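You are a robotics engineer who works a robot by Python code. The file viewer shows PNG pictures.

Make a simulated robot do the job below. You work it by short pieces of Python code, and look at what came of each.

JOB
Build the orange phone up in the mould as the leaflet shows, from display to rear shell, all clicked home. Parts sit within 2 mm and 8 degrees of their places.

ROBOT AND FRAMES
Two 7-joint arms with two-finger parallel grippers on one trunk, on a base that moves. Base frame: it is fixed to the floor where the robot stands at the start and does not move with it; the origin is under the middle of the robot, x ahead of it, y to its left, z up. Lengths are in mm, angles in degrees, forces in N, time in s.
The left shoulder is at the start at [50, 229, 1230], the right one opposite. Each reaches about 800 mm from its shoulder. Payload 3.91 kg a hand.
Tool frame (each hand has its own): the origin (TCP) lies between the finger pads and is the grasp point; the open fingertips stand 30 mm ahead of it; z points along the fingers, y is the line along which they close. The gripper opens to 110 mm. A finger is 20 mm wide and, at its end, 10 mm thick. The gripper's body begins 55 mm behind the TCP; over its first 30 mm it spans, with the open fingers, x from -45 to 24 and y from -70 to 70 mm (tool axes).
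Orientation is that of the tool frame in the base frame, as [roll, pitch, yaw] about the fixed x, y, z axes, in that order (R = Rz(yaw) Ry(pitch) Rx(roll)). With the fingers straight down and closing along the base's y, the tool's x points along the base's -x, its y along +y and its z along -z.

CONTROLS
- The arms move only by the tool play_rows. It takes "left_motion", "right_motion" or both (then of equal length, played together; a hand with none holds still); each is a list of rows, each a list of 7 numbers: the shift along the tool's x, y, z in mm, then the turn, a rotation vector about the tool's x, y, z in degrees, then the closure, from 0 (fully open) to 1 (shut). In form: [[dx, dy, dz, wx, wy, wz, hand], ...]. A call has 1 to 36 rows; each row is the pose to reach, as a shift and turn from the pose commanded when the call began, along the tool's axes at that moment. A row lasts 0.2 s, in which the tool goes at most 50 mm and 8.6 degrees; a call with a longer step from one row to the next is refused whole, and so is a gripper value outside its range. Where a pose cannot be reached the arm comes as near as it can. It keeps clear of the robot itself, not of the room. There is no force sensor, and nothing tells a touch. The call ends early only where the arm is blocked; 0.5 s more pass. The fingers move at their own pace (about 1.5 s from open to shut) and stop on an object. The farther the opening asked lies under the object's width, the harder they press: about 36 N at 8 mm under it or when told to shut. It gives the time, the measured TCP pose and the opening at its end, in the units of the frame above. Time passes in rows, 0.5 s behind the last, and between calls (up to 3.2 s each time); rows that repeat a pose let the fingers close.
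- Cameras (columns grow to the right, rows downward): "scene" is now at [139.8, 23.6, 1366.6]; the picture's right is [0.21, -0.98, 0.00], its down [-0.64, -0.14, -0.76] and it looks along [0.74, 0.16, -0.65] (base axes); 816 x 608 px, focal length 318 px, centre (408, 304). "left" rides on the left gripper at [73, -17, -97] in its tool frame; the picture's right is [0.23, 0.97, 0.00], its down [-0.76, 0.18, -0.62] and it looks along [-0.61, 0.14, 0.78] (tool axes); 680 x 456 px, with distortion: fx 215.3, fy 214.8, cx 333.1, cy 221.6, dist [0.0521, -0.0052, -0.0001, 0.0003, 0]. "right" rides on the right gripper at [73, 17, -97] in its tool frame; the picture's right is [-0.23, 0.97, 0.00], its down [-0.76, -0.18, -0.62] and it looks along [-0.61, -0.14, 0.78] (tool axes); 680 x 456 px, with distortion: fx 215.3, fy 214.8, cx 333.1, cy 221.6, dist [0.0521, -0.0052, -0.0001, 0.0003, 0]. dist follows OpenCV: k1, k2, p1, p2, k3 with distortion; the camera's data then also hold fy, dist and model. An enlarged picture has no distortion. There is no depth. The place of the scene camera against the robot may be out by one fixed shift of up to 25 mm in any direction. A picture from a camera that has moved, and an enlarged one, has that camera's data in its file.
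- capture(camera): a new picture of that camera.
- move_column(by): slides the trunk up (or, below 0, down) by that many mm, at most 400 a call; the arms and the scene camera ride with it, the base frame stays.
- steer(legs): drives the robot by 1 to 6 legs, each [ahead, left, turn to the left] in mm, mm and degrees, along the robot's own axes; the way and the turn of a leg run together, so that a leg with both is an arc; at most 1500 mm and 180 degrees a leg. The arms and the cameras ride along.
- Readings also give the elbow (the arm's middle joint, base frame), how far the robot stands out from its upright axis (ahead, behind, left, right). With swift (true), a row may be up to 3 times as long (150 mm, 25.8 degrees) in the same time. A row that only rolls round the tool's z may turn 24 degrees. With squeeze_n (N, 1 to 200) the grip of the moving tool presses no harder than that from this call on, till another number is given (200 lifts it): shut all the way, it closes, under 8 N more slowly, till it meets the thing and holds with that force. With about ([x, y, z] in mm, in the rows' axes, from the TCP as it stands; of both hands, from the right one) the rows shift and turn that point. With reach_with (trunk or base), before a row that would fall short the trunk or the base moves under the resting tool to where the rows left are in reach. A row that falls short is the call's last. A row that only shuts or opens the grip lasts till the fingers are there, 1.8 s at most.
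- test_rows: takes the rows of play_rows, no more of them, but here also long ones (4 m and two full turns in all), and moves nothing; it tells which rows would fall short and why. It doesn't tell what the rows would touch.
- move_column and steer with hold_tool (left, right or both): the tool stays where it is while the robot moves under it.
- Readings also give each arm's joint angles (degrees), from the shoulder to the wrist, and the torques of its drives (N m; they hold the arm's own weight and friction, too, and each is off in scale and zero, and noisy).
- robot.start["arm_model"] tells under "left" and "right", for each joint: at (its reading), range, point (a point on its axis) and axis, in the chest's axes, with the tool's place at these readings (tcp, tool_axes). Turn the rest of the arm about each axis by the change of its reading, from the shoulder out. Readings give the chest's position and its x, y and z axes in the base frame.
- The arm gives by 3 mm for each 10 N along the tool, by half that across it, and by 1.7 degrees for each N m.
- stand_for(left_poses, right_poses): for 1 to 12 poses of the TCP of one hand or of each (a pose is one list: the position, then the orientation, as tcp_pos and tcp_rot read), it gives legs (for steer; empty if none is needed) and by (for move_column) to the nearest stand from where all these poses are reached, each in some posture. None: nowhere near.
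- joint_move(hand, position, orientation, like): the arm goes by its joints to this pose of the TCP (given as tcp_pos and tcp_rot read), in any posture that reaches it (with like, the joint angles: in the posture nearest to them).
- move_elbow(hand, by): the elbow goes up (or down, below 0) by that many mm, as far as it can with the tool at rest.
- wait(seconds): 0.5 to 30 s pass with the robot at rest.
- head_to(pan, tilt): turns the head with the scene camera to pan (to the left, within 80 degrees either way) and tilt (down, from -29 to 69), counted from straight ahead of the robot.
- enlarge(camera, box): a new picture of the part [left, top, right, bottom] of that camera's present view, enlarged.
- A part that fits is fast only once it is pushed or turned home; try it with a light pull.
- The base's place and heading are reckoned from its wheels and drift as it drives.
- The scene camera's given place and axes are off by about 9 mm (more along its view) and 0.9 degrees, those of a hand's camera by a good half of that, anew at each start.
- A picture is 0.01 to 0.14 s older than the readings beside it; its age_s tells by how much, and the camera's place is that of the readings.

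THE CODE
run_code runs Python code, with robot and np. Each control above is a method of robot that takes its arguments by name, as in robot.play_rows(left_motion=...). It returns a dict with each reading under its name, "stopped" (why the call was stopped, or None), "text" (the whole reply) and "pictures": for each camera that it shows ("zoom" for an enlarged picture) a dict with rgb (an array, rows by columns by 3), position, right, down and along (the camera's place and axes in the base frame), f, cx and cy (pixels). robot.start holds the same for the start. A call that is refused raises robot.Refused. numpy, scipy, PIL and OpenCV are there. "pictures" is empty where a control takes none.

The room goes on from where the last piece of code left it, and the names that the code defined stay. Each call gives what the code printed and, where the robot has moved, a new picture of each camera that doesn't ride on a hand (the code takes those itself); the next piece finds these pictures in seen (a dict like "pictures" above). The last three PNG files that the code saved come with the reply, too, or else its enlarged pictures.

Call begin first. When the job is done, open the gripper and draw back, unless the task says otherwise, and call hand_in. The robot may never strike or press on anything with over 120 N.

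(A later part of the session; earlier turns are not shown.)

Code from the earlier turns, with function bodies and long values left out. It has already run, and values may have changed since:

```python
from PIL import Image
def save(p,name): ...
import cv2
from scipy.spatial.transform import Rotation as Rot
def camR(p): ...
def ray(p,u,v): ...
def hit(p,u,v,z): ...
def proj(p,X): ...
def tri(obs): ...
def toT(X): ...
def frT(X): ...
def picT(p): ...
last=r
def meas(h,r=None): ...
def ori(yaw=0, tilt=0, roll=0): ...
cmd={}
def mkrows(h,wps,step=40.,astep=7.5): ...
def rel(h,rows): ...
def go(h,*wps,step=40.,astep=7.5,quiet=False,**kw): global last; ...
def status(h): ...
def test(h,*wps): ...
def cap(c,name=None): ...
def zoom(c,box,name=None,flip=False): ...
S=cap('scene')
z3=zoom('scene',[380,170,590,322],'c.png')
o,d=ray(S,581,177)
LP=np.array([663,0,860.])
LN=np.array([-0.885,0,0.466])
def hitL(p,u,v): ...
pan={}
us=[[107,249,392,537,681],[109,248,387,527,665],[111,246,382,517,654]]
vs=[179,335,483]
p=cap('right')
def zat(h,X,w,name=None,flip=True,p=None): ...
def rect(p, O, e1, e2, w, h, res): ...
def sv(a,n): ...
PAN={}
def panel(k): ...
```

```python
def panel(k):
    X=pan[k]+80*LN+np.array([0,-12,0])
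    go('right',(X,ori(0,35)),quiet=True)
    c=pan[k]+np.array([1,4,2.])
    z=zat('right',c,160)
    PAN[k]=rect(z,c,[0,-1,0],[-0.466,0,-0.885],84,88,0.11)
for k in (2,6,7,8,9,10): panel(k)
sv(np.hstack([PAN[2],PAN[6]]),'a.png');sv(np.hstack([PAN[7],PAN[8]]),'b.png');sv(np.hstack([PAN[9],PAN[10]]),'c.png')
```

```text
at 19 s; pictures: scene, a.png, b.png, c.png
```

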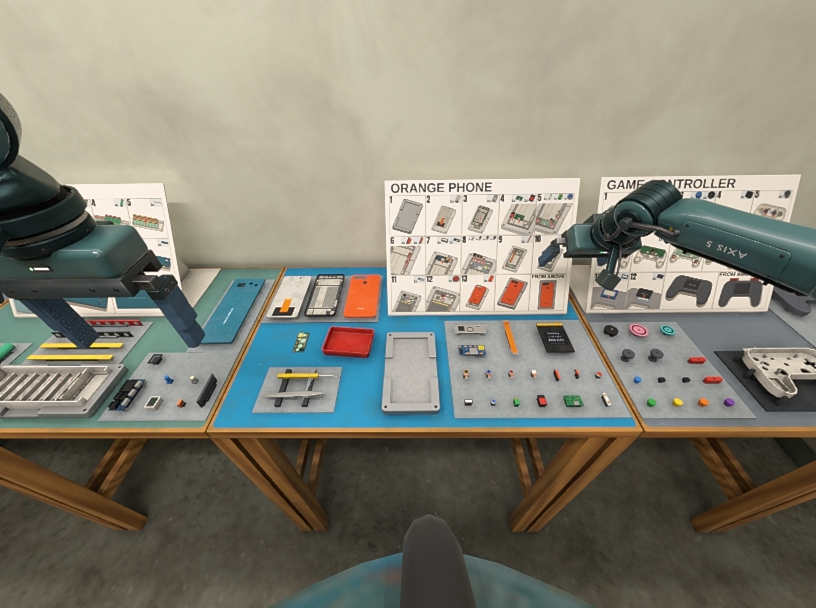

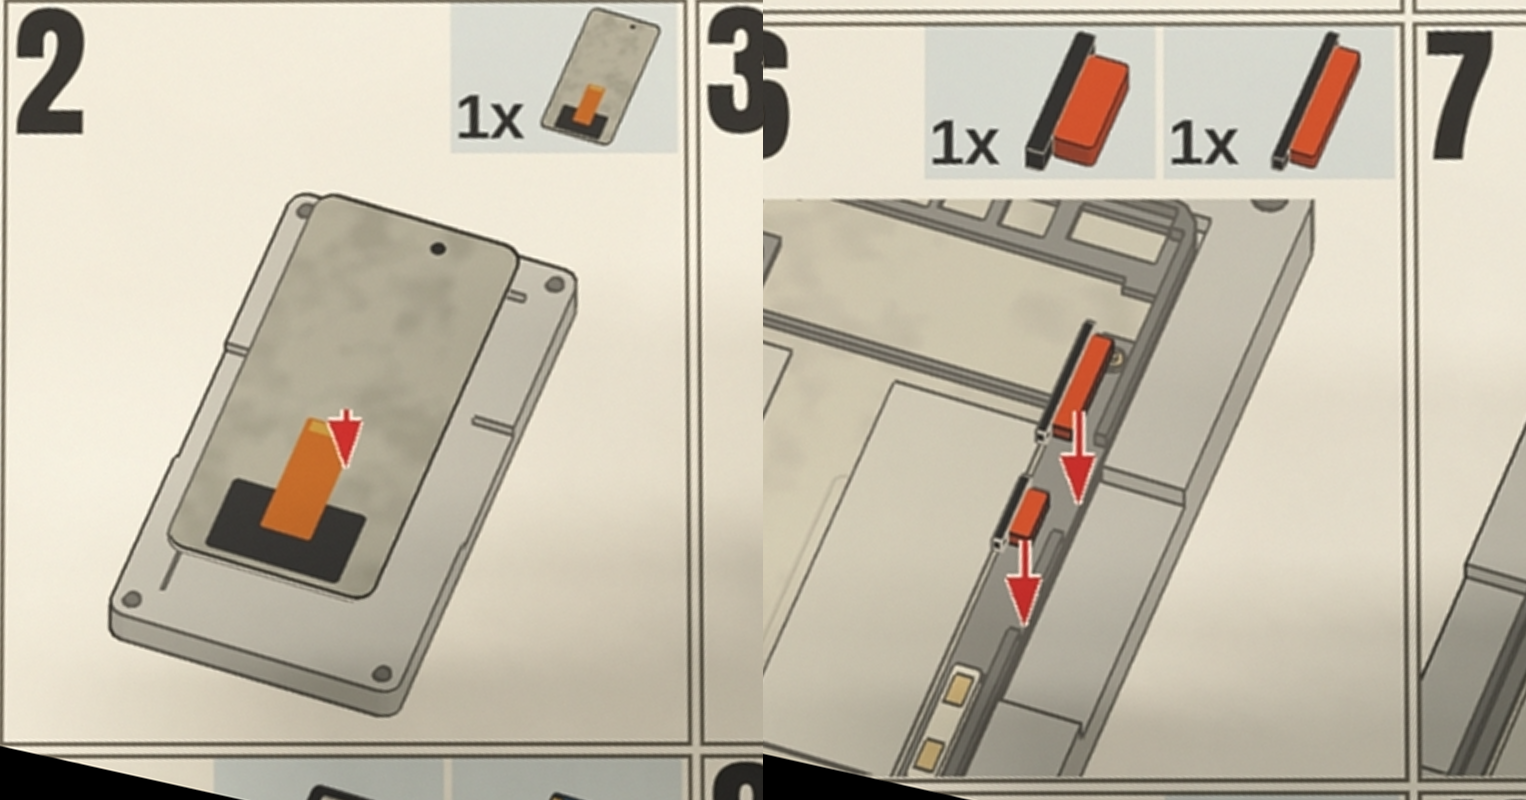

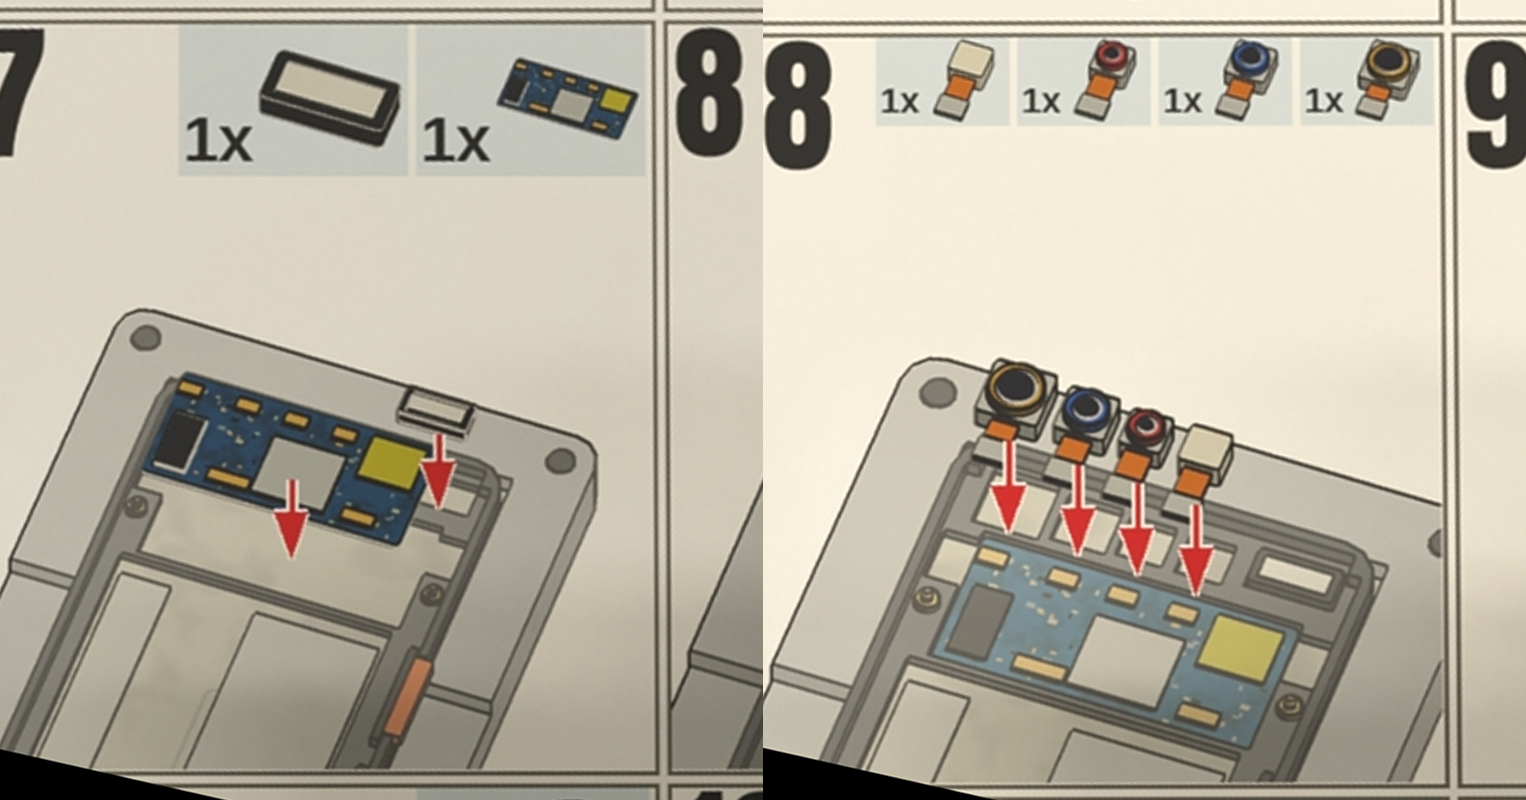

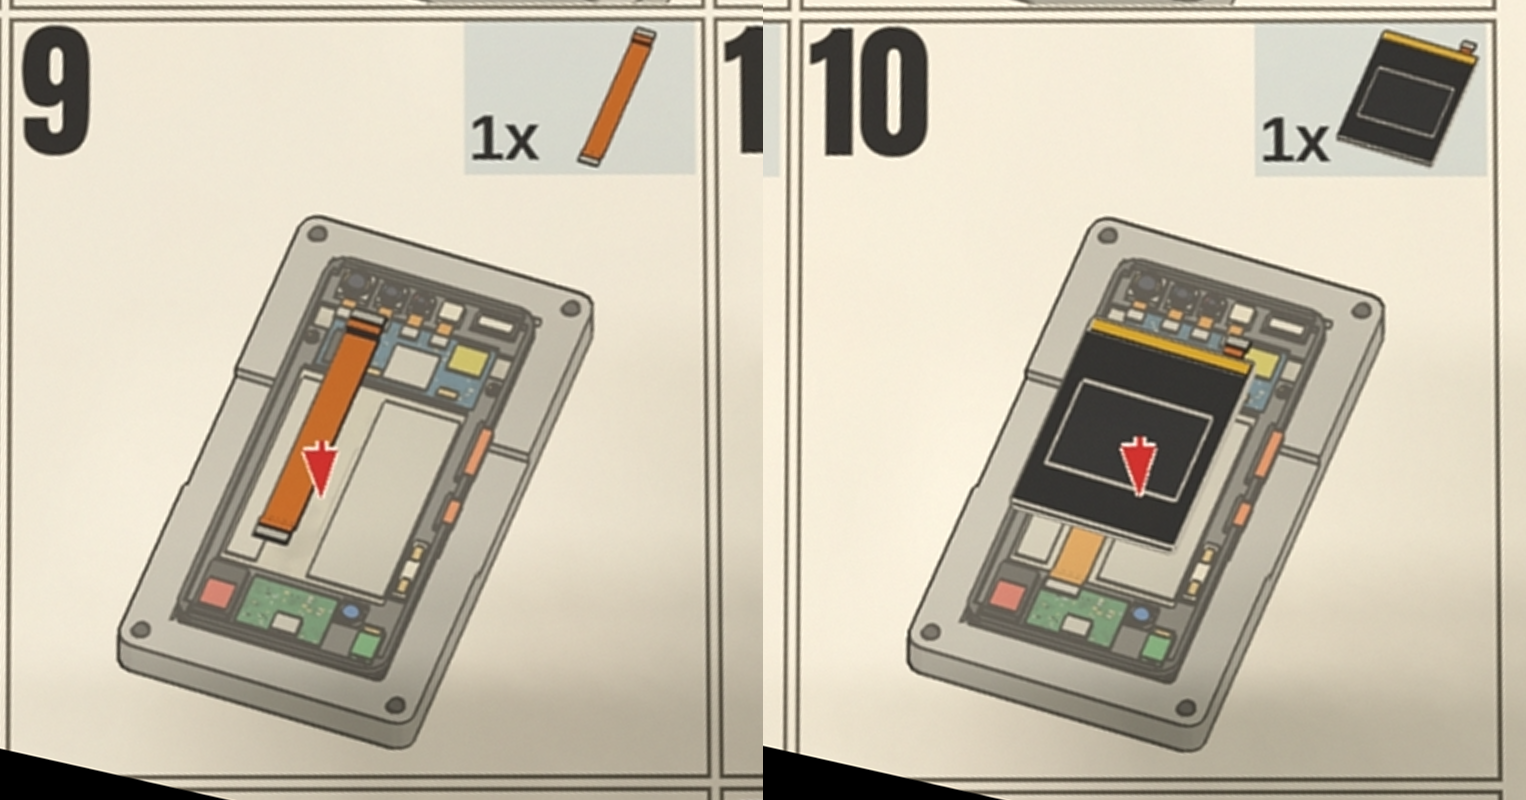

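```python
def panel(k):
    X=pan[k]+80*LN+np.array([0,-12,20])
    go('right',(X,ori(0,30)),quiet=True)
    c=pan[k]+np.array([1,4,2.])
    z=zat('right',c,160)
    PAN[k]=rect(z,c,[0,-1,0],[-0.466,0,-0.885],84,88,0.11)
for k in (15,14,13,12,11): panel(k)
go('right',([520,-100,1020],ori(0,0)))
sv(np.hstack([PAN[11],PAN[12]]),'a.png');sv(np.hstack([PAN[13],PAN[14]]),'b.png');sv(PAN[15],'c.png')
```

```text
right cmd [ 520. -100. 1020.] meas-cmd [ 0.99 -0.13 -0.3 ] rot [0.3 0.  0.3] w 109.7 t 24.4
at 24 s; pictures: scene, a.png, b.png, c.png
```

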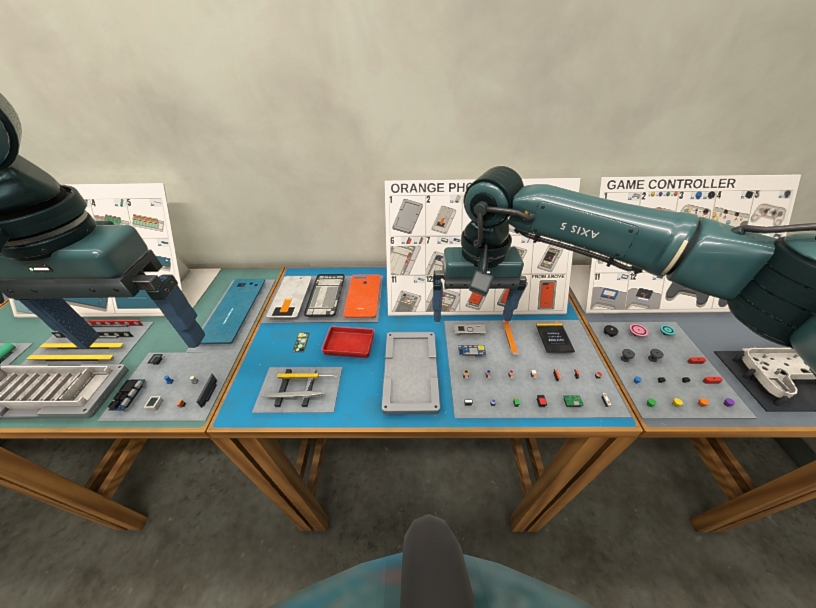

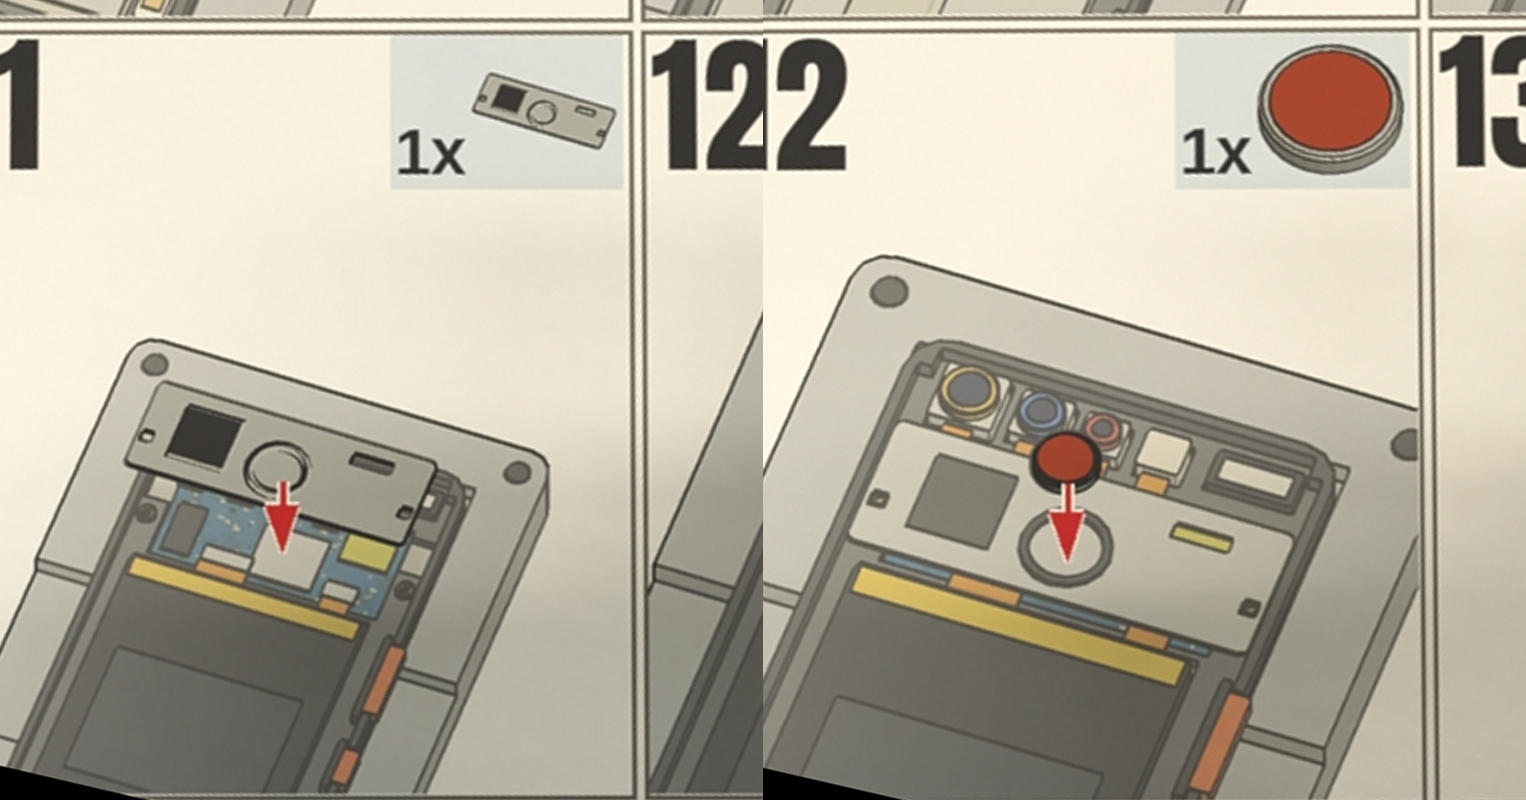

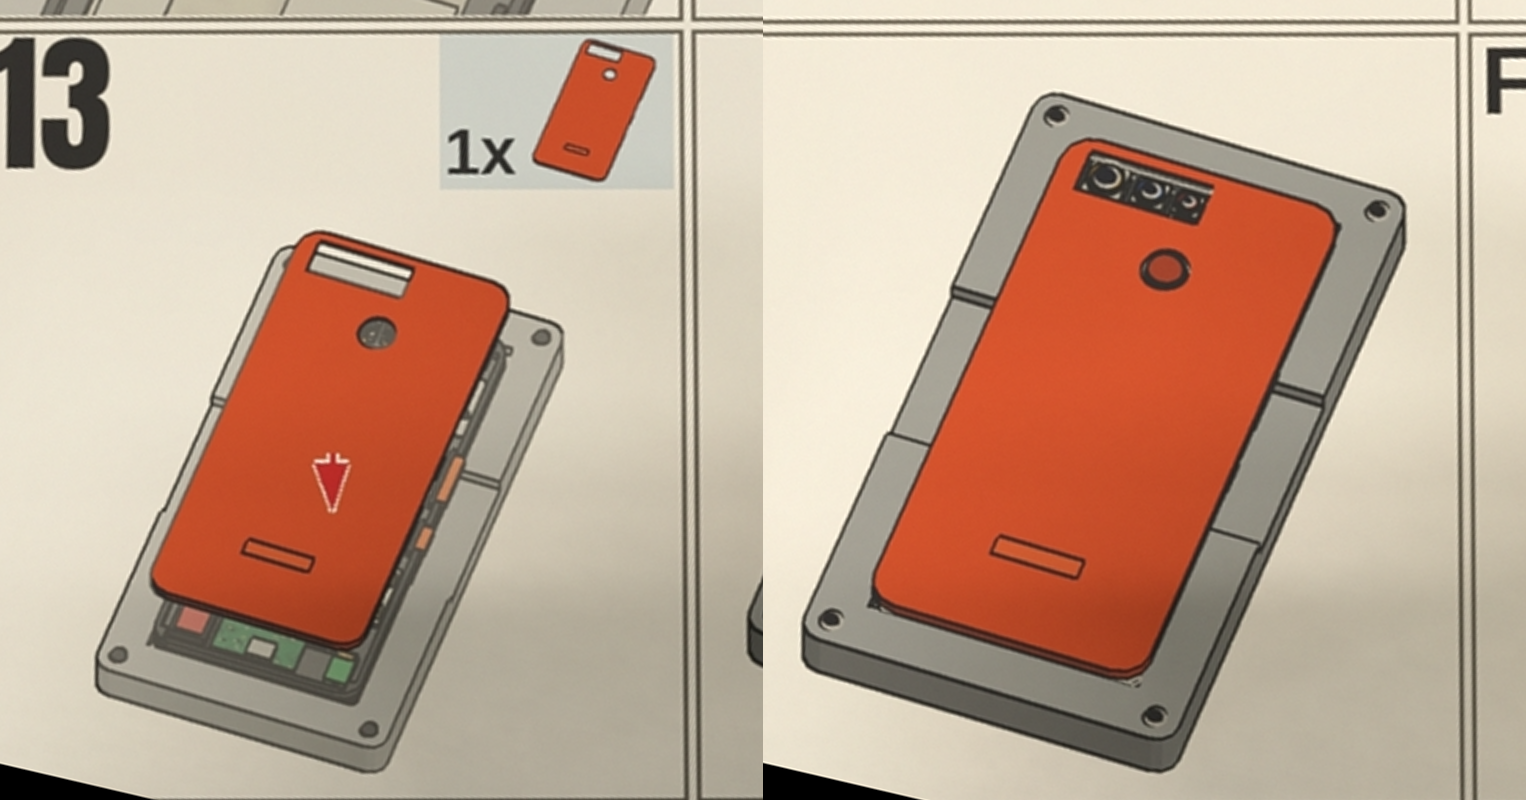

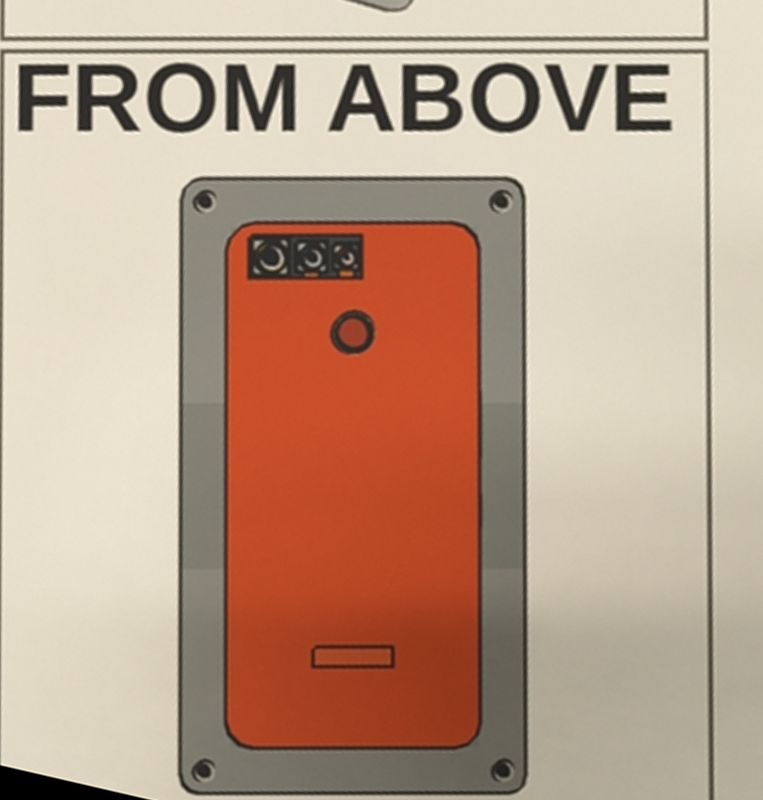

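```python
go('right',([470,-160,960],ori(0,0)))
p=cap('right'); sv(p['rgb'][::-1,::-1],'a.png')
zat('right',[450,-150,865],200,'b.png',p=p); zat('right',[540,-150,865],170,'c.png',p=p)
```

```text
right cmd [ 470. -160.  960.] meas-cmd [ 0.7  -1.02  0.5 ] rot [ 0.1 -0.  -0.1] w 109.7 t 25.4
at 25 s; pictures: scene, a.png, b.png, c.png
```

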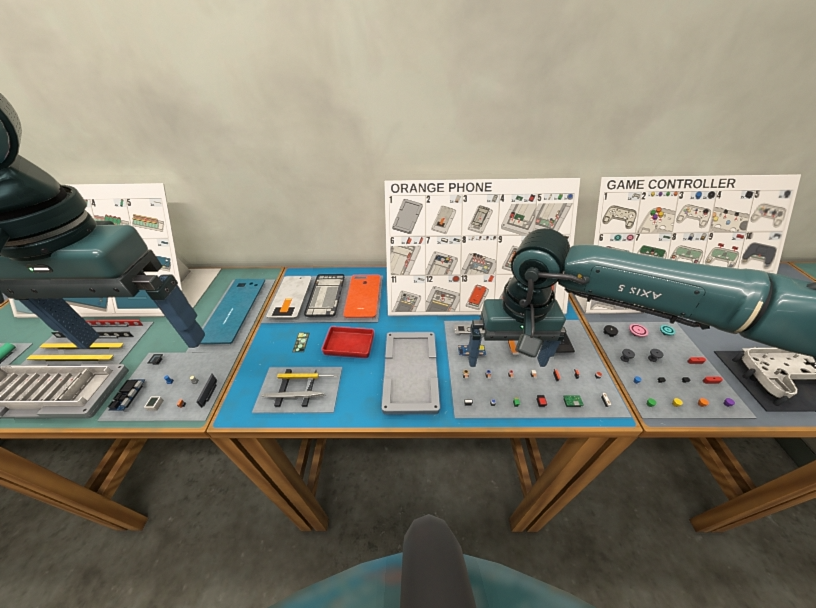

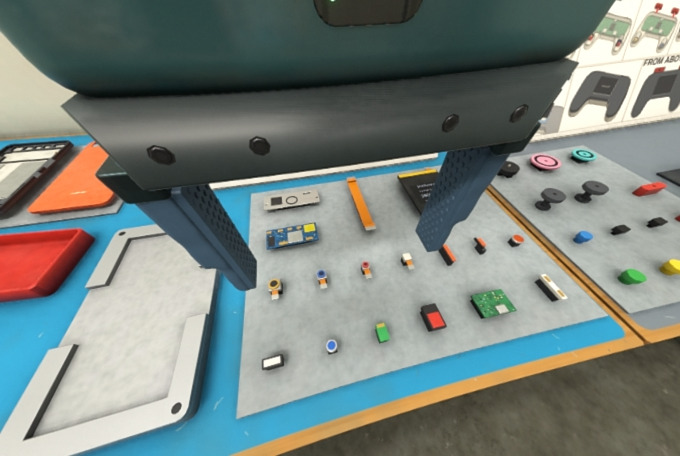

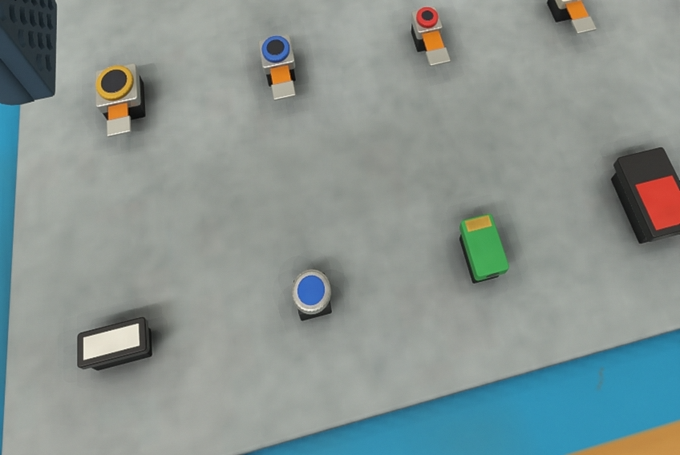

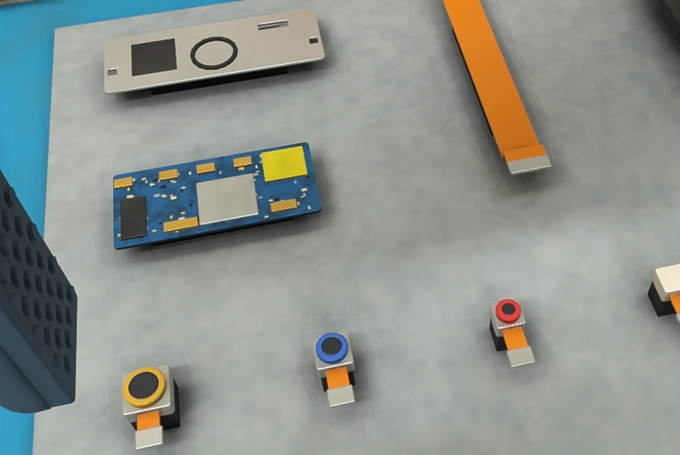

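```python
go('right',([500,-10,1000],ori(0,0)))
p=cap('right'); sv(p['rgb'],'a.png')
holes=np.array([toT([532.17,140.04,870]),toT([565.96,58.78,870]),toT([721.48,124.13,870]),toT([687.72,205.23,870])]); print(holes)
print(proj(p,holes))
for yaw in (-120,-90,-45,45,90,120):
    print(yaw,test('right',([500,-10,1000],ori(yaw/2,0)),([500,-10,1000],ori(yaw,0))))
print(last['right_joint angles'],last['chest position'])
```

```text
right cmd [ 500.  -10. 1000.] meas-cmd [ 0.7  -1.01  0.6 ] rot [ 0.   0.1 -0. ] w 109.7 t 26.6
[[416.62  54.59 870.  ]
 [415.97 -33.41 870.  ]
 [584.66 -34.02 870.  ]
 [585.28  53.82 870.  ]]
[[395.53   2.94]
 [281.91  39.9 ]
 [331.2  209.9 ]
 [400.83 196.89]]
-120 every row is in reach
-90 every row is in reach
-45 every row is in reach
45 every row is in reach
90 right hand would fall short: row 2 (row 2: joint 7 at its end (1 is at the shoulder); short by 0.0 mm and 32.0 degrees; another posture of the arm reaches the last pose; with reach_with the robot looks for a place from which the rows are in reach)
120 right hand would fall short: row 2 (row 2: joint 7 at its end (1 is at the shoulder); short by 0.0 mm and 62.0 degrees; another posture of the arm reaches the last pose; with reach_with the robot looks for a place from which the rows are in reach)
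[81.7, 11.8, -85.9, 76.8, -98.3, 90.5, -115.1] [170.1, -73.7, 1234.4]
at 27 s; pictures: scene, a.png
```

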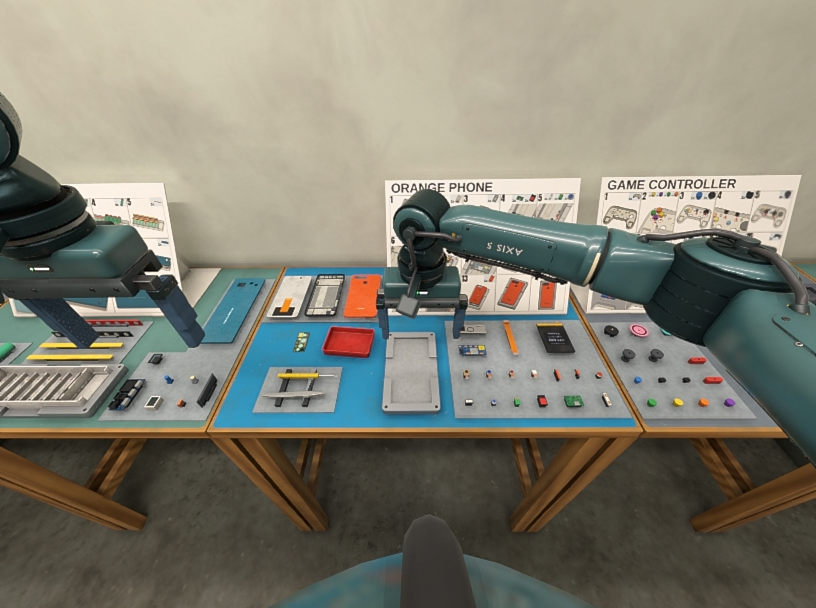

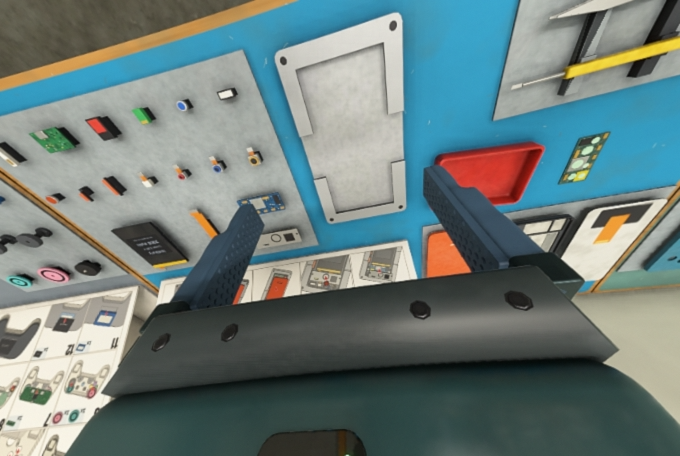

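```python
holes=np.array([hit(p,*uv,870) for uv in [(392.5,25.5),(283.5,60.5),(331,219),(400.5,206)]]); print(holes)
def blob(z,X,rmm=2.2,dark=True):
    # centroid of dark disc near projected X, found in a rectified patch
    res=0.1;W=24
    im=rect(z,X,[0,-1,0],[-1,0,0],W,W,res).astype(float).mean(2)
    g=cv2.GaussianBlur(im,(0,0),1.5)
    m=(g<95)&(g>1)
    n,lab,st,ce=cv2.connectedComponentsWithStats(m.astype(np.uint8))
    best=None
    for i in range(1,n):
        a=st[i,4]*res*res; w,h=st[i,2]*res,st[i,3]*res
        if 8<a<35 and abs(w-h)<1.0 and a/(w*h)>0.7:
            d=np.linalg.norm(ce[i]-im.shape[0]/2)
            if best is None or d<best[0]: best=(d,i,a)
    if best is None: return None
    mk=(lab==best[1]).astype(np.uint8)
    inner=cv2.erode(mk,np.ones((9,9),np.uint8))>0; d1=cv2.dilate(mk,np.ones((9,9),np.uint8))>0; d2=cv2.dilate(mk,np.ones((17,17),np.uint8))>0
    lo,hi=np.median(im[inner]),np.median(im[d2&~d1])
    if hi-lo<40: return None
    mk2=(g<(lo+hi)/2)&d1
    yy,xx=np.nonzero(mk2); c=np.array([xx.mean(),yy.mean()])-im.shape[0]/2
    P=np.array(X)+np.array([-c[1]*res,-c[0]*res,0])
    return P,mk2.sum()*res*res
CAL={'left':[],'right':[]}
def normuv(z,P):
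    c=(P-z['position'])@camR(z); return c[:2]/c[2]
def obs_holes(h,holes):
    p=cap(h); o={}
    for i,X in enumerate(holes):
        u,v=proj(p,X)[0]
        if not(12<u<668 and 12<v<275): continue
        z=zat(h,X,114,p=p); b=blob(z,X)
        if b: o[i]=normuv(z,b[0]); 
    rec=dict(cmd=[cmd[h][0].copy(),cmd[h][1].copy()],meas=meas(h),cam=(p['position'],camR(p)),obs=o,q=last[h+'_joint angles'],chest=last['chest position'])
    CAL[h].append(rec); return rec
for pos,o in [([500,-10,1000],(0,0)),([480,0,960],(0,0)),([440,-10,940],(0,0)),([500,20,960],(-30,0)),([520,10,960],(-60,0)),([520,0,960],(-90,0)),([520,-20,930],(-90,0)),([510,-30,1000],(-90,0)),([520,-10,970],(-120,0)),([510,0,970],(-45,-15)),([500,0,970],(0,-20)),([520,0,970],(0,15)),([500,-10,970],(40,0)),([490,0,970],(0,0,20)),([490,0,970],(0,0,-20)),([480,0,960],(0,0))]:
    go('right',(pos,ori(*o)))
    rec=obs_holes('right',holes); print('   ',list(rec['obs']),rec['chest'])
```

```text
[[427.89  51.95 870.  ]
 [428.04 -37.   870.  ]
 [599.08 -37.78 870.  ]
 [598.95  52.89 870.  ]]
right cmd [ 500.  -10. 1000.] meas-cmd [ 1.12 -1.3   0.7 ] rot [ 0.1 -0.  -0. ] w 109.7 t 26.9
    [0, 1, 2, 3] [170.1, -73.4, 1234.4]
right cmd [480.   0. 960.] meas-cmd [ 1.09 -1.17  1.4 ] rot [ 0.1 -0.  -0.1] w 109.7 t 27.6
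    [0, 1, 2, 3] [170.1, -73.6, 1234.4]
right cmd [440. -10. 940.] meas-cmd [ 0.28 -0.79 -0.2 ] rot [ 0.1 -0.1 -0.1] w 109.7 t 28.4
    [0, 1, 3] [170.1, -73.7, 1234.4]
right cmd [500.  20. 960.] meas-cmd [ 0.07 -0.76  0.9 ] rot [ 0.04 -0.14  0.  ] w 109.7 t 29.8
    [0, 1, 2, 3] [170.1, -73.9, 1234.4]
right cmd [520.  10. 960.] meas-cmd [ 0.85 -1.43 -0.2 ] rot [ 0.04  0.14 -0.2 ] w 109.7 t 31.1
    [0, 1, 2, 3] [170.1, -73.6, 1234.4]
right cmd [520.   0. 960.] meas-cmd [ 0.93 -2.    0.2 ] rot [-0.1  0.1 -0. ] w 109.7 t 32.2
    [0, 2, 3] [170.1, -73.7, 1234.4]
right cmd [520. -20. 930.] meas-cmd [ 0.5 -1.7  0.3] rot [0.1 0.2 0.1] w 109.7 t 32.8
    [0] [171.8, -73.5, 1232.0]
right cmd [ 510.  -30. 1000.] meas-cmd [ 0.13 -1.53 -0.1 ] rot [-0.   0.1  0.1] w 109.7 t 33.6
    [0, 1, 2] [171.9, -73.5, 1231.9]
right cmd [520. -10. 970.] meas-cmd [ 1.13 -1.   -1.4 ] rot [-0.  -0.  -0.1] w 109.7 t 34.8
    [0, 1, 2] [171.9, -73.5, 1231.9]
right cmd [510.   0. 970.] meas-cmd [-0.02  0.36  0.3 ] rot [ 0.14  0.14 -0.  ] w 109.7 t 37.4
    [0, 1, 2] [171.9, -73.3, 1231.9]
right cmd [500.   0. 970.] meas-cmd [ 0.23 -1.37  1.8 ] rot [-0.09 -0.    0.23] w 109.7 t 39.3
    [0, 1, 2, 3] [171.9, -73.3, 1231.9]
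right cmd [520.   0. 970.] meas-cmd [0.4  0.07 0.3 ] rot [-0.19 -0.    0.05] w 109.7 t 40.8
    [2, 3] [170.9, -74.7, 1234.5]
right cmd [500. -10. 970.] meas-cmd [ 1.33 -0.3  -0.3 ] rot [0.1  0.35 0.1 ] w 109.7 t 42.4
    [0, 1, 2, 3] [171.0, -74.8, 1234.5]
right cmd [490.   0. 970.] meas-cmd [ 1.47 -3.08  0.6 ] rot [ 0.2  0.2 -0.2] w 109.7 t 44.1
    [0, 1, 2, 3] [170.9, -74.7, 1234.5]
right cmd [490.   0. 970.] meas-cmd [ 1.2  -2.42  0.9 ] rot [ 0.1 -0.  -0. ] w 109.7 t 45.7
    [0, 1, 2, 3] [170.9, -74.8, 1234.5]
right cmd [480.   0. 960.] meas-cmd [ 1.39 -0.97  0.3 ] rot [-0.2 -0.2 -0. ] w 109.7 t 46.7
    [0, 1, 2, 3] [170.9, -74.7, 1234.5]
at 47 s; pictures: scene, 177_zoom.png, 178_zoom.png, 179_zoom.png
```

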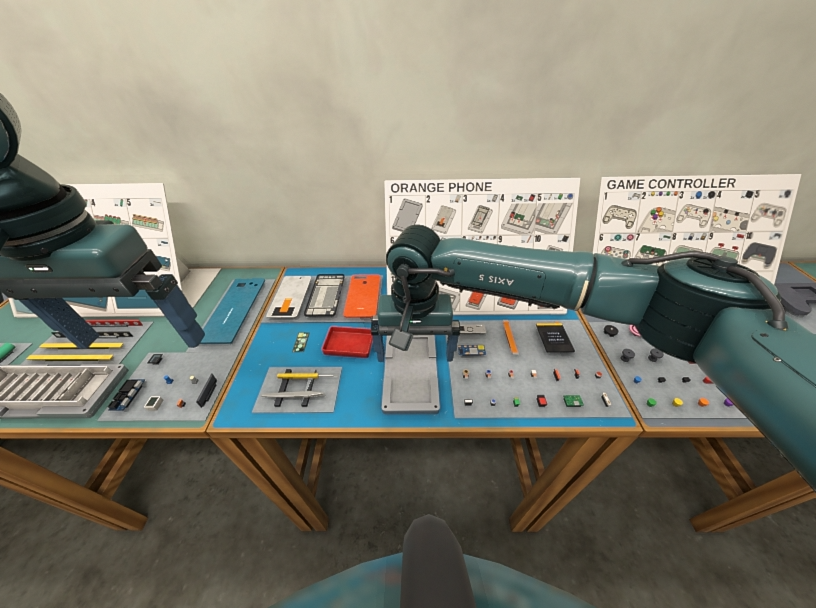

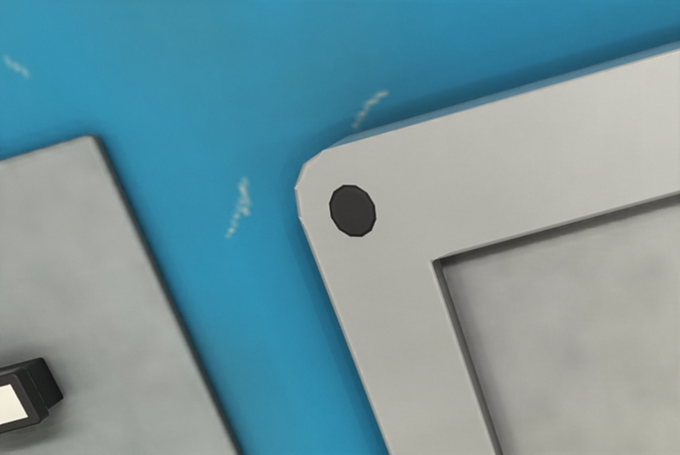

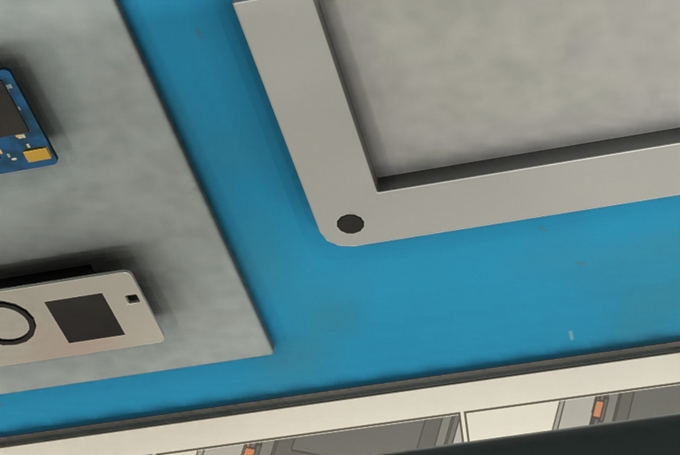

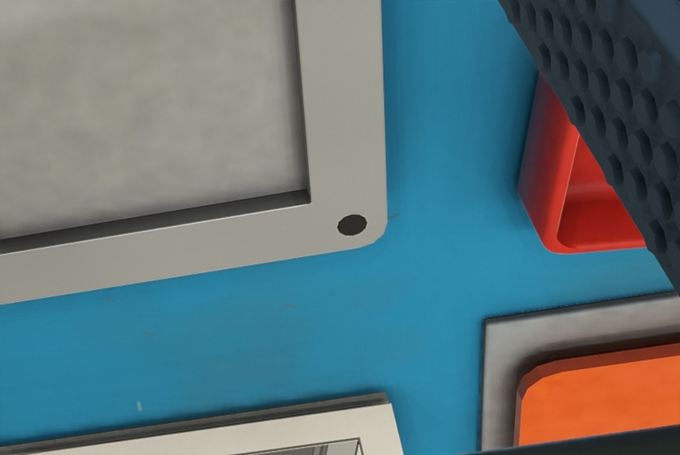

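```python
from scipy.optimize import least_squares
def nomX(h):
    s=1 if h=='right' else -1
    Rm=np.mean([r['meas'][1].T@r['cam'][1] for r in CAL[h]],0); tm=np.mean([r['meas'][1].T@(r['cam'][0]-r['meas'][0]) for r in CAL[h]],0)
    return tm,Rot.from_matrix(Rm).as_matrix()
def calib(h,base='cmd',sp=0.5,sr=0.12,so=0.0004,recs=None,verbose=True):
    recs=recs or CAL[h]; t0,R0=nomX(h); n=len(recs)
    def unpack(x): return t0+x[:3],R0@Rot.from_rotvec(x[3:6]).as_matrix(),x[6:18].reshape(4,3),x[18:].reshape(n,6)
    def f(x):
        t,R,H,D=unpack(x); out=[]
        for r,d in zip(recs,D):
            p,Q=r[base]; p=p+d[:3]; Q=Rot.from_rotvec(d[3:]).as_matrix()@Q
            cp,cR=p+Q@t,Q@R
            for i,uv in r['obs'].items():
                c=(H[i]-cp)@cR; out+=list((c[:2]/c[2]-uv)/so)
        out+=list((D[:,:3]/sp).ravel())+list((np.degrees(D[:,3:])/sr).ravel())
        return np.array(out)
    s=least_squares(f,np.r_[np.zeros(6),holes.ravel(),np.zeros(6*n)],x_scale='jac')
    t,R,H,D=unpack(s.x); cov=np.linalg.inv(s.jac.T@s.jac); sd=np.sqrt(np.diag(cov))
    if verbose:
        print(base,'cost',2*s.cost,'dt',s.x[:3],'sd',sd[:3],'dr',np.degrees(s.x[3:6]),'sd',np.degrees(sd[3:6])); print(H,sd[6:9])
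        print('D rms',D[:,:3].std(0),np.degrees(D[:,3:]).std(0),'obs rms',s.fun[:-6*n].std()*so)
    return t,R,H,D
print(nomX('right'))
print(np.array([r['meas'][1].T@(r['cam'][0]-r['meas'][0]) for r in CAL['right']]).std(0))
a=calib('right','cmd'); b=calib('right','meas')
for r,d in zip(CAL['right'],a[3]): print(r['cmd'][0],d[:3],np.degrees(d[3:]),r['meas'][0]-r['cmd'][0])
def blank(): sv(np.zeros((8,8,3),np.uint8),'n.png')
```

```text
(array([ 72.37,  17.52, -97.66]), array([[-0.23, -0.76, -0.61],
       [ 0.97, -0.18, -0.14],
       [-0.  , -0.62,  0.78]]))
[1.01 0.84 0.57]
cmd cost 74.72069542243821 dt [ 3.68 -0.74  5.28] sd [0.6  0.47 0.92] dr [ 0.08 -0.35  0.08] sd [0.09 0.13 0.16]
[[422.34  54.13 864.56]
 [421.99 -35.56 864.9 ]
 [593.42 -36.27 865.09]
 [593.77  53.44 865.01]] [0.53 0.53 0.99]
D rms [0.32 0.32 0.41] [0.05 0.08 0.17] obs rms 0.00010240569431223735
meas cost 93.57201840591449 dt [ 3.8  -0.61  3.94] sd [0.6  0.47 0.92] dr [ 0.15 -0.31 -0.1 ] sd [0.09 0.13 0.16]
[[422.63  52.97 866.13]
 [422.54 -36.84 866.35]
 [594.11 -37.03 866.35]
 [594.22  52.75 866.27]] [0.53 0.53 0.98]
D rms [0.3  0.57 0.61] [0.05 0.07 0.16] obs rms 0.00010062152316245673
[ 500.  -10. 1000.] [0.11 0.06 0.52] [ 0.04 -0.   -0.12] [ 1.12 -1.3   0.7 ]
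[480.   0. 960.] [0.28 0.14 0.43] [ 0.05  0.01 -0.12] [ 1.09 -1.17  1.4 ]
[440. -10. 940.] [0.17 0.18 0.17] [ 0.05 -0.15 -0.11] [ 0.28 -0.79 -0.2 ]
[500.  20. 960.] [-0.17  0.71  0.72] [ 0.06 -0.08  0.02] [ 0.07 -0.76  0.9 ]
[520.  10. 960.] [ 0.38 -0.19 -0.61] [-0.01  0.04  0.01] [ 0.85 -1.43 -0.2 ]
[520.   0. 960.] [ 0.07 -0.16 -0.41] [-0.03  0.04  0.53] [ 0.93 -2.    0.2 ]
[520. -20. 930.] [-0.07 -0.31  0.05] [-0.02  0.01  0.04] [ 0.5 -1.7  0.3]
[ 510.  -30. 1000.] [-0.45 -0.12 -0.23] [0.   0.03 0.06] [ 0.13 -1.53 -0.1 ]
[520. -10. 970.] [ 0.42 -0.08 -0.61] [-0.01 -0.1  -0.01] [ 1.13 -1.   -1.4 ]
[510.   0. 970.] [-0.6   0.57 -0.01] [ 0.06  0.06 -0.18] [-0.02  0.36  0.3 ]
[500.   0. 970.] [-0.5  -0.29 -0.52] [-0.08  0.13  0.21] [ 0.23 -1.37  1.8 ]
[520.   0. 970.] [-0.25 -0.1  -0.29] [-0.11  0.05  0.09] [0.4  0.07 0.3 ]
[500. -10. 970.] [ 0.32  0.02 -0.18] [-0.03 -0.02 -0.09] [ 1.33 -0.3  -0.3 ]
[490.   0. 970.] [-0.16 -0.58  0.12] [ 0.04  0.1  -0.18] [ 1.47 -3.08  0.6 ]
[490.   0. 970.] [0.01 0.36 0.4 ] [ 0.05  0.   -0.14] [ 1.2  -2.42  0.9 ]
[480.   0. 960.] [ 0.43 -0.21  0.44] [-0.07 -0.17  0.01] [ 1.39 -0.97  0.3 ]
at 47 s; pictures: none, as the robot has not moved
```

```python
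HX={'right':(a[0],a[1])}; HOLES={'right':a[2]}
def fix(p):
    h=p['hand']; t,R=HX[h]; c,Q=p['cmd']; q=dict(p); M=Q@R
    q['position']=c+Q@t; q['right'],q['down'],q['along']=M[:,0],M[:,1],M[:,2]; return q
_cap,_zoom=cap,zoom
def cap(c,name=None):
    p=_cap(c,name); return fix(p) if c in HX else p
def zoom(c,box,name=None,flip=False):
    p=_zoom(c,box,name,flip); return fix(p) if c in HX else p
def setw(h,w,**kw):
    go(h,(None,None,float(np.clip(1-w/110.,0,1))),quiet=True,**kw); return last[h+'_grip_width']
def tool(h,v): return cmd[h][0]+cmd[h][1]@np.array(v,float)
FZ={}
for w in (80,40,10,0):
    ww=setw('right',w); print(w,ww)
    p=cap('right')
    FZ[w]=(ww,zat('right',tool('right',[5,w/2,22]),114,p=p),zat('right',tool('right',[5,-w/2,22]),114,p=p))
sv(np.hstack([FZ[80][1]['rgb'][::-1,::-1],FZ[80][2]['rgb'][::-1,::-1]]),'a.png')
sv(np.hstack([FZ[40][1]['rgb'][::-1,::-1],FZ[40][2]['rgb'][::-1,::-1]]),'b.png')
sv(np.hstack([FZ[10][1]['rgb'][::-1,::-1],FZ[0][2]['rgb'][::-1,::-1]]),'c.png')
```

```text
80 79.9
40 40.2
10 10.0
0 0.0
at 50 s; pictures: scene, a.png, b.png, c.png
```

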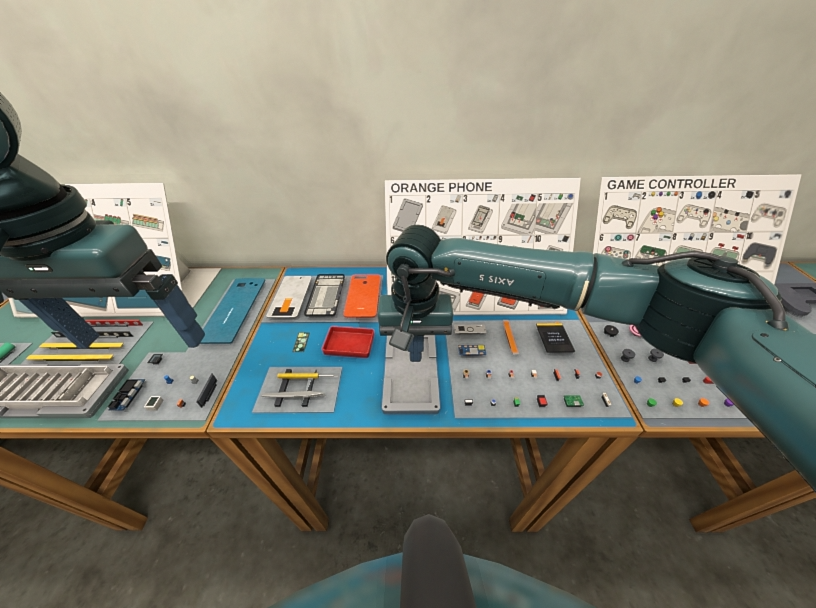

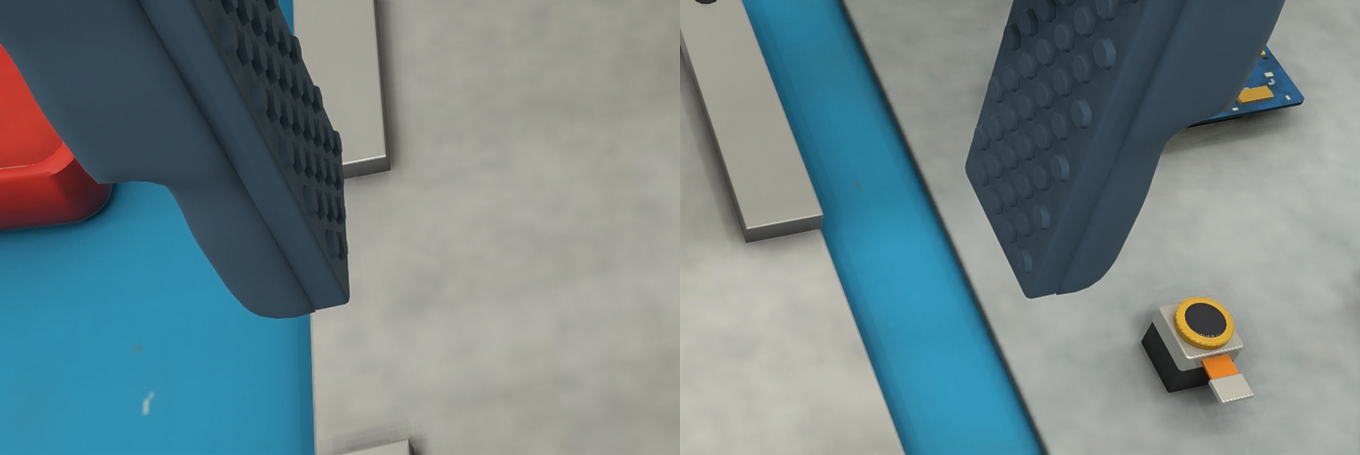

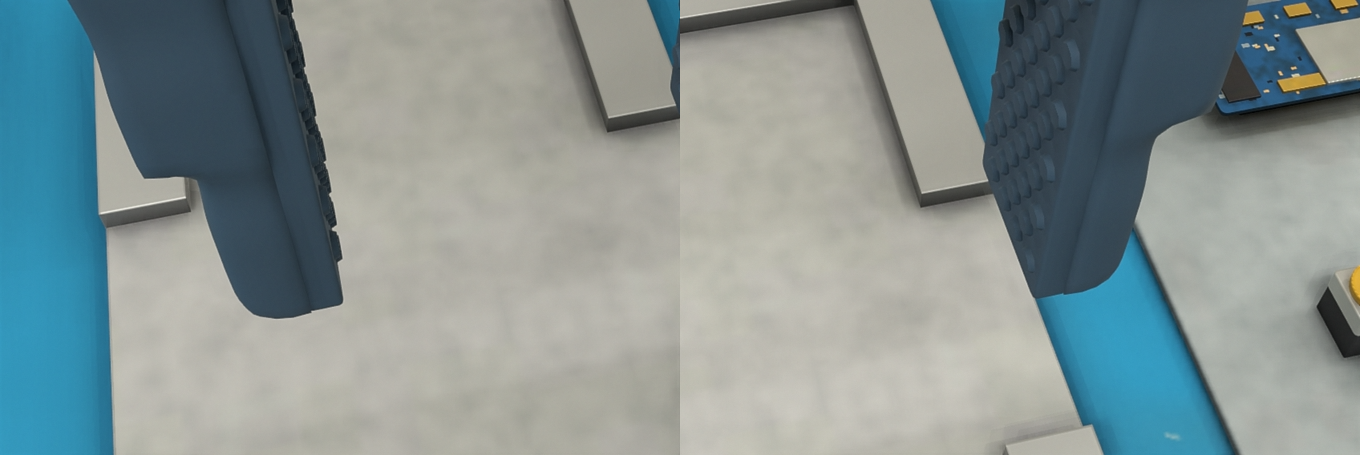

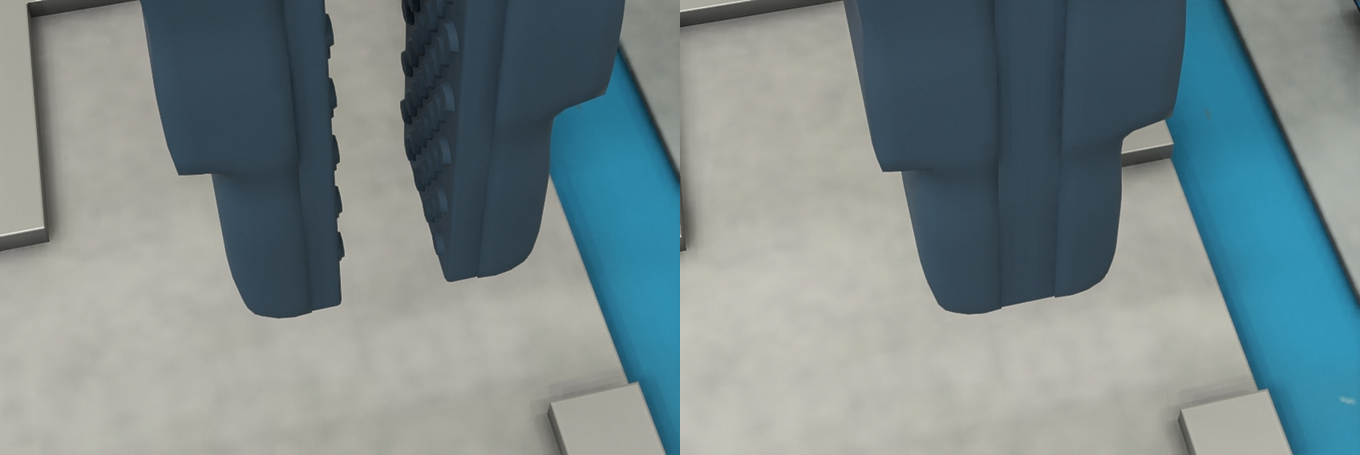

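```python
def fl(p,u,v): H,W=p['rgb'].shape[:2]; return (W-1-u,H-1-v)
def tri_tool(items):
    A=np.zeros((3,3));b=np.zeros(3);rs=[]
    for p,(u,v),dy in items:
        o,d=ray(p,*fl(p,u,v)); c,Q=p['cmd']; o=Q.T@(o-c)-np.array([0,dy,0]); d=Q.T@d
        M=np.eye(3)-np.outer(d,d);A+=M;b+=M@o;rs.append((o,M))
    X=np.linalg.solve(A,b); return X,np.array([np.linalg.norm(M@(X-o)) for o,M in rs])
print(FZ[80][1]['rgb'].shape)
print(tri_tool([(FZ[80][1],(349,302),39.95),(FZ[40][1],(343,304),20.1),(FZ[10][1],(341,304),5)]))
print(tri_tool([(FZ[80][2],(348,298),-39.95),(FZ[40][2],(354,297),-20.1),(FZ[10][1],(447,282),-5)]))
print(tri_tool([(FZ[80][2],(286,170),-39.95),(FZ[40][2],(304,160),-20.1)]))
go('right',([420,-100,1100],ori(0,0)))
go('left',([380,150,1100],ori(0,0)))
z=zat('scene',tool('right',[0,0,0]),136,'a.png')
for yaw in (-120,-90,-45,45,90,120):
    print(yaw,test('left',([500,10,1000],ori(yaw/2,0)),([500,10,1000],ori(yaw,0)))[:80])
```

```text
(455, 680, 3)
(array([ 9.63,  0.93, 29.62]), array([0.07, 0.08, 0.05]))
(array([ 9.87, -0.57, 29.15]), array([0.05, 0.12, 0.07]))
(array([-9.36, -0.71, 29.18]), array([0.27, 0.27]))
right cmd [ 420. -100. 1100.] meas-cmd [ 0.66 -3.6   1.3 ] rot [ 0.1  0.1 -0. ] w 0.0 t 51.5
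left cmd [ 380.  150. 1100.] meas-cmd [-1.53  1.46  0.3 ] rot [0.1 0.1 0.1] w 110.0 t 52.9
-120 every row is in reach
-90 every row is in reach
-45 every row is in reach
45 every row is in reach
90 every row is in reach
120 every row is in reach
at 53 s; pictures: scene, a.png
```

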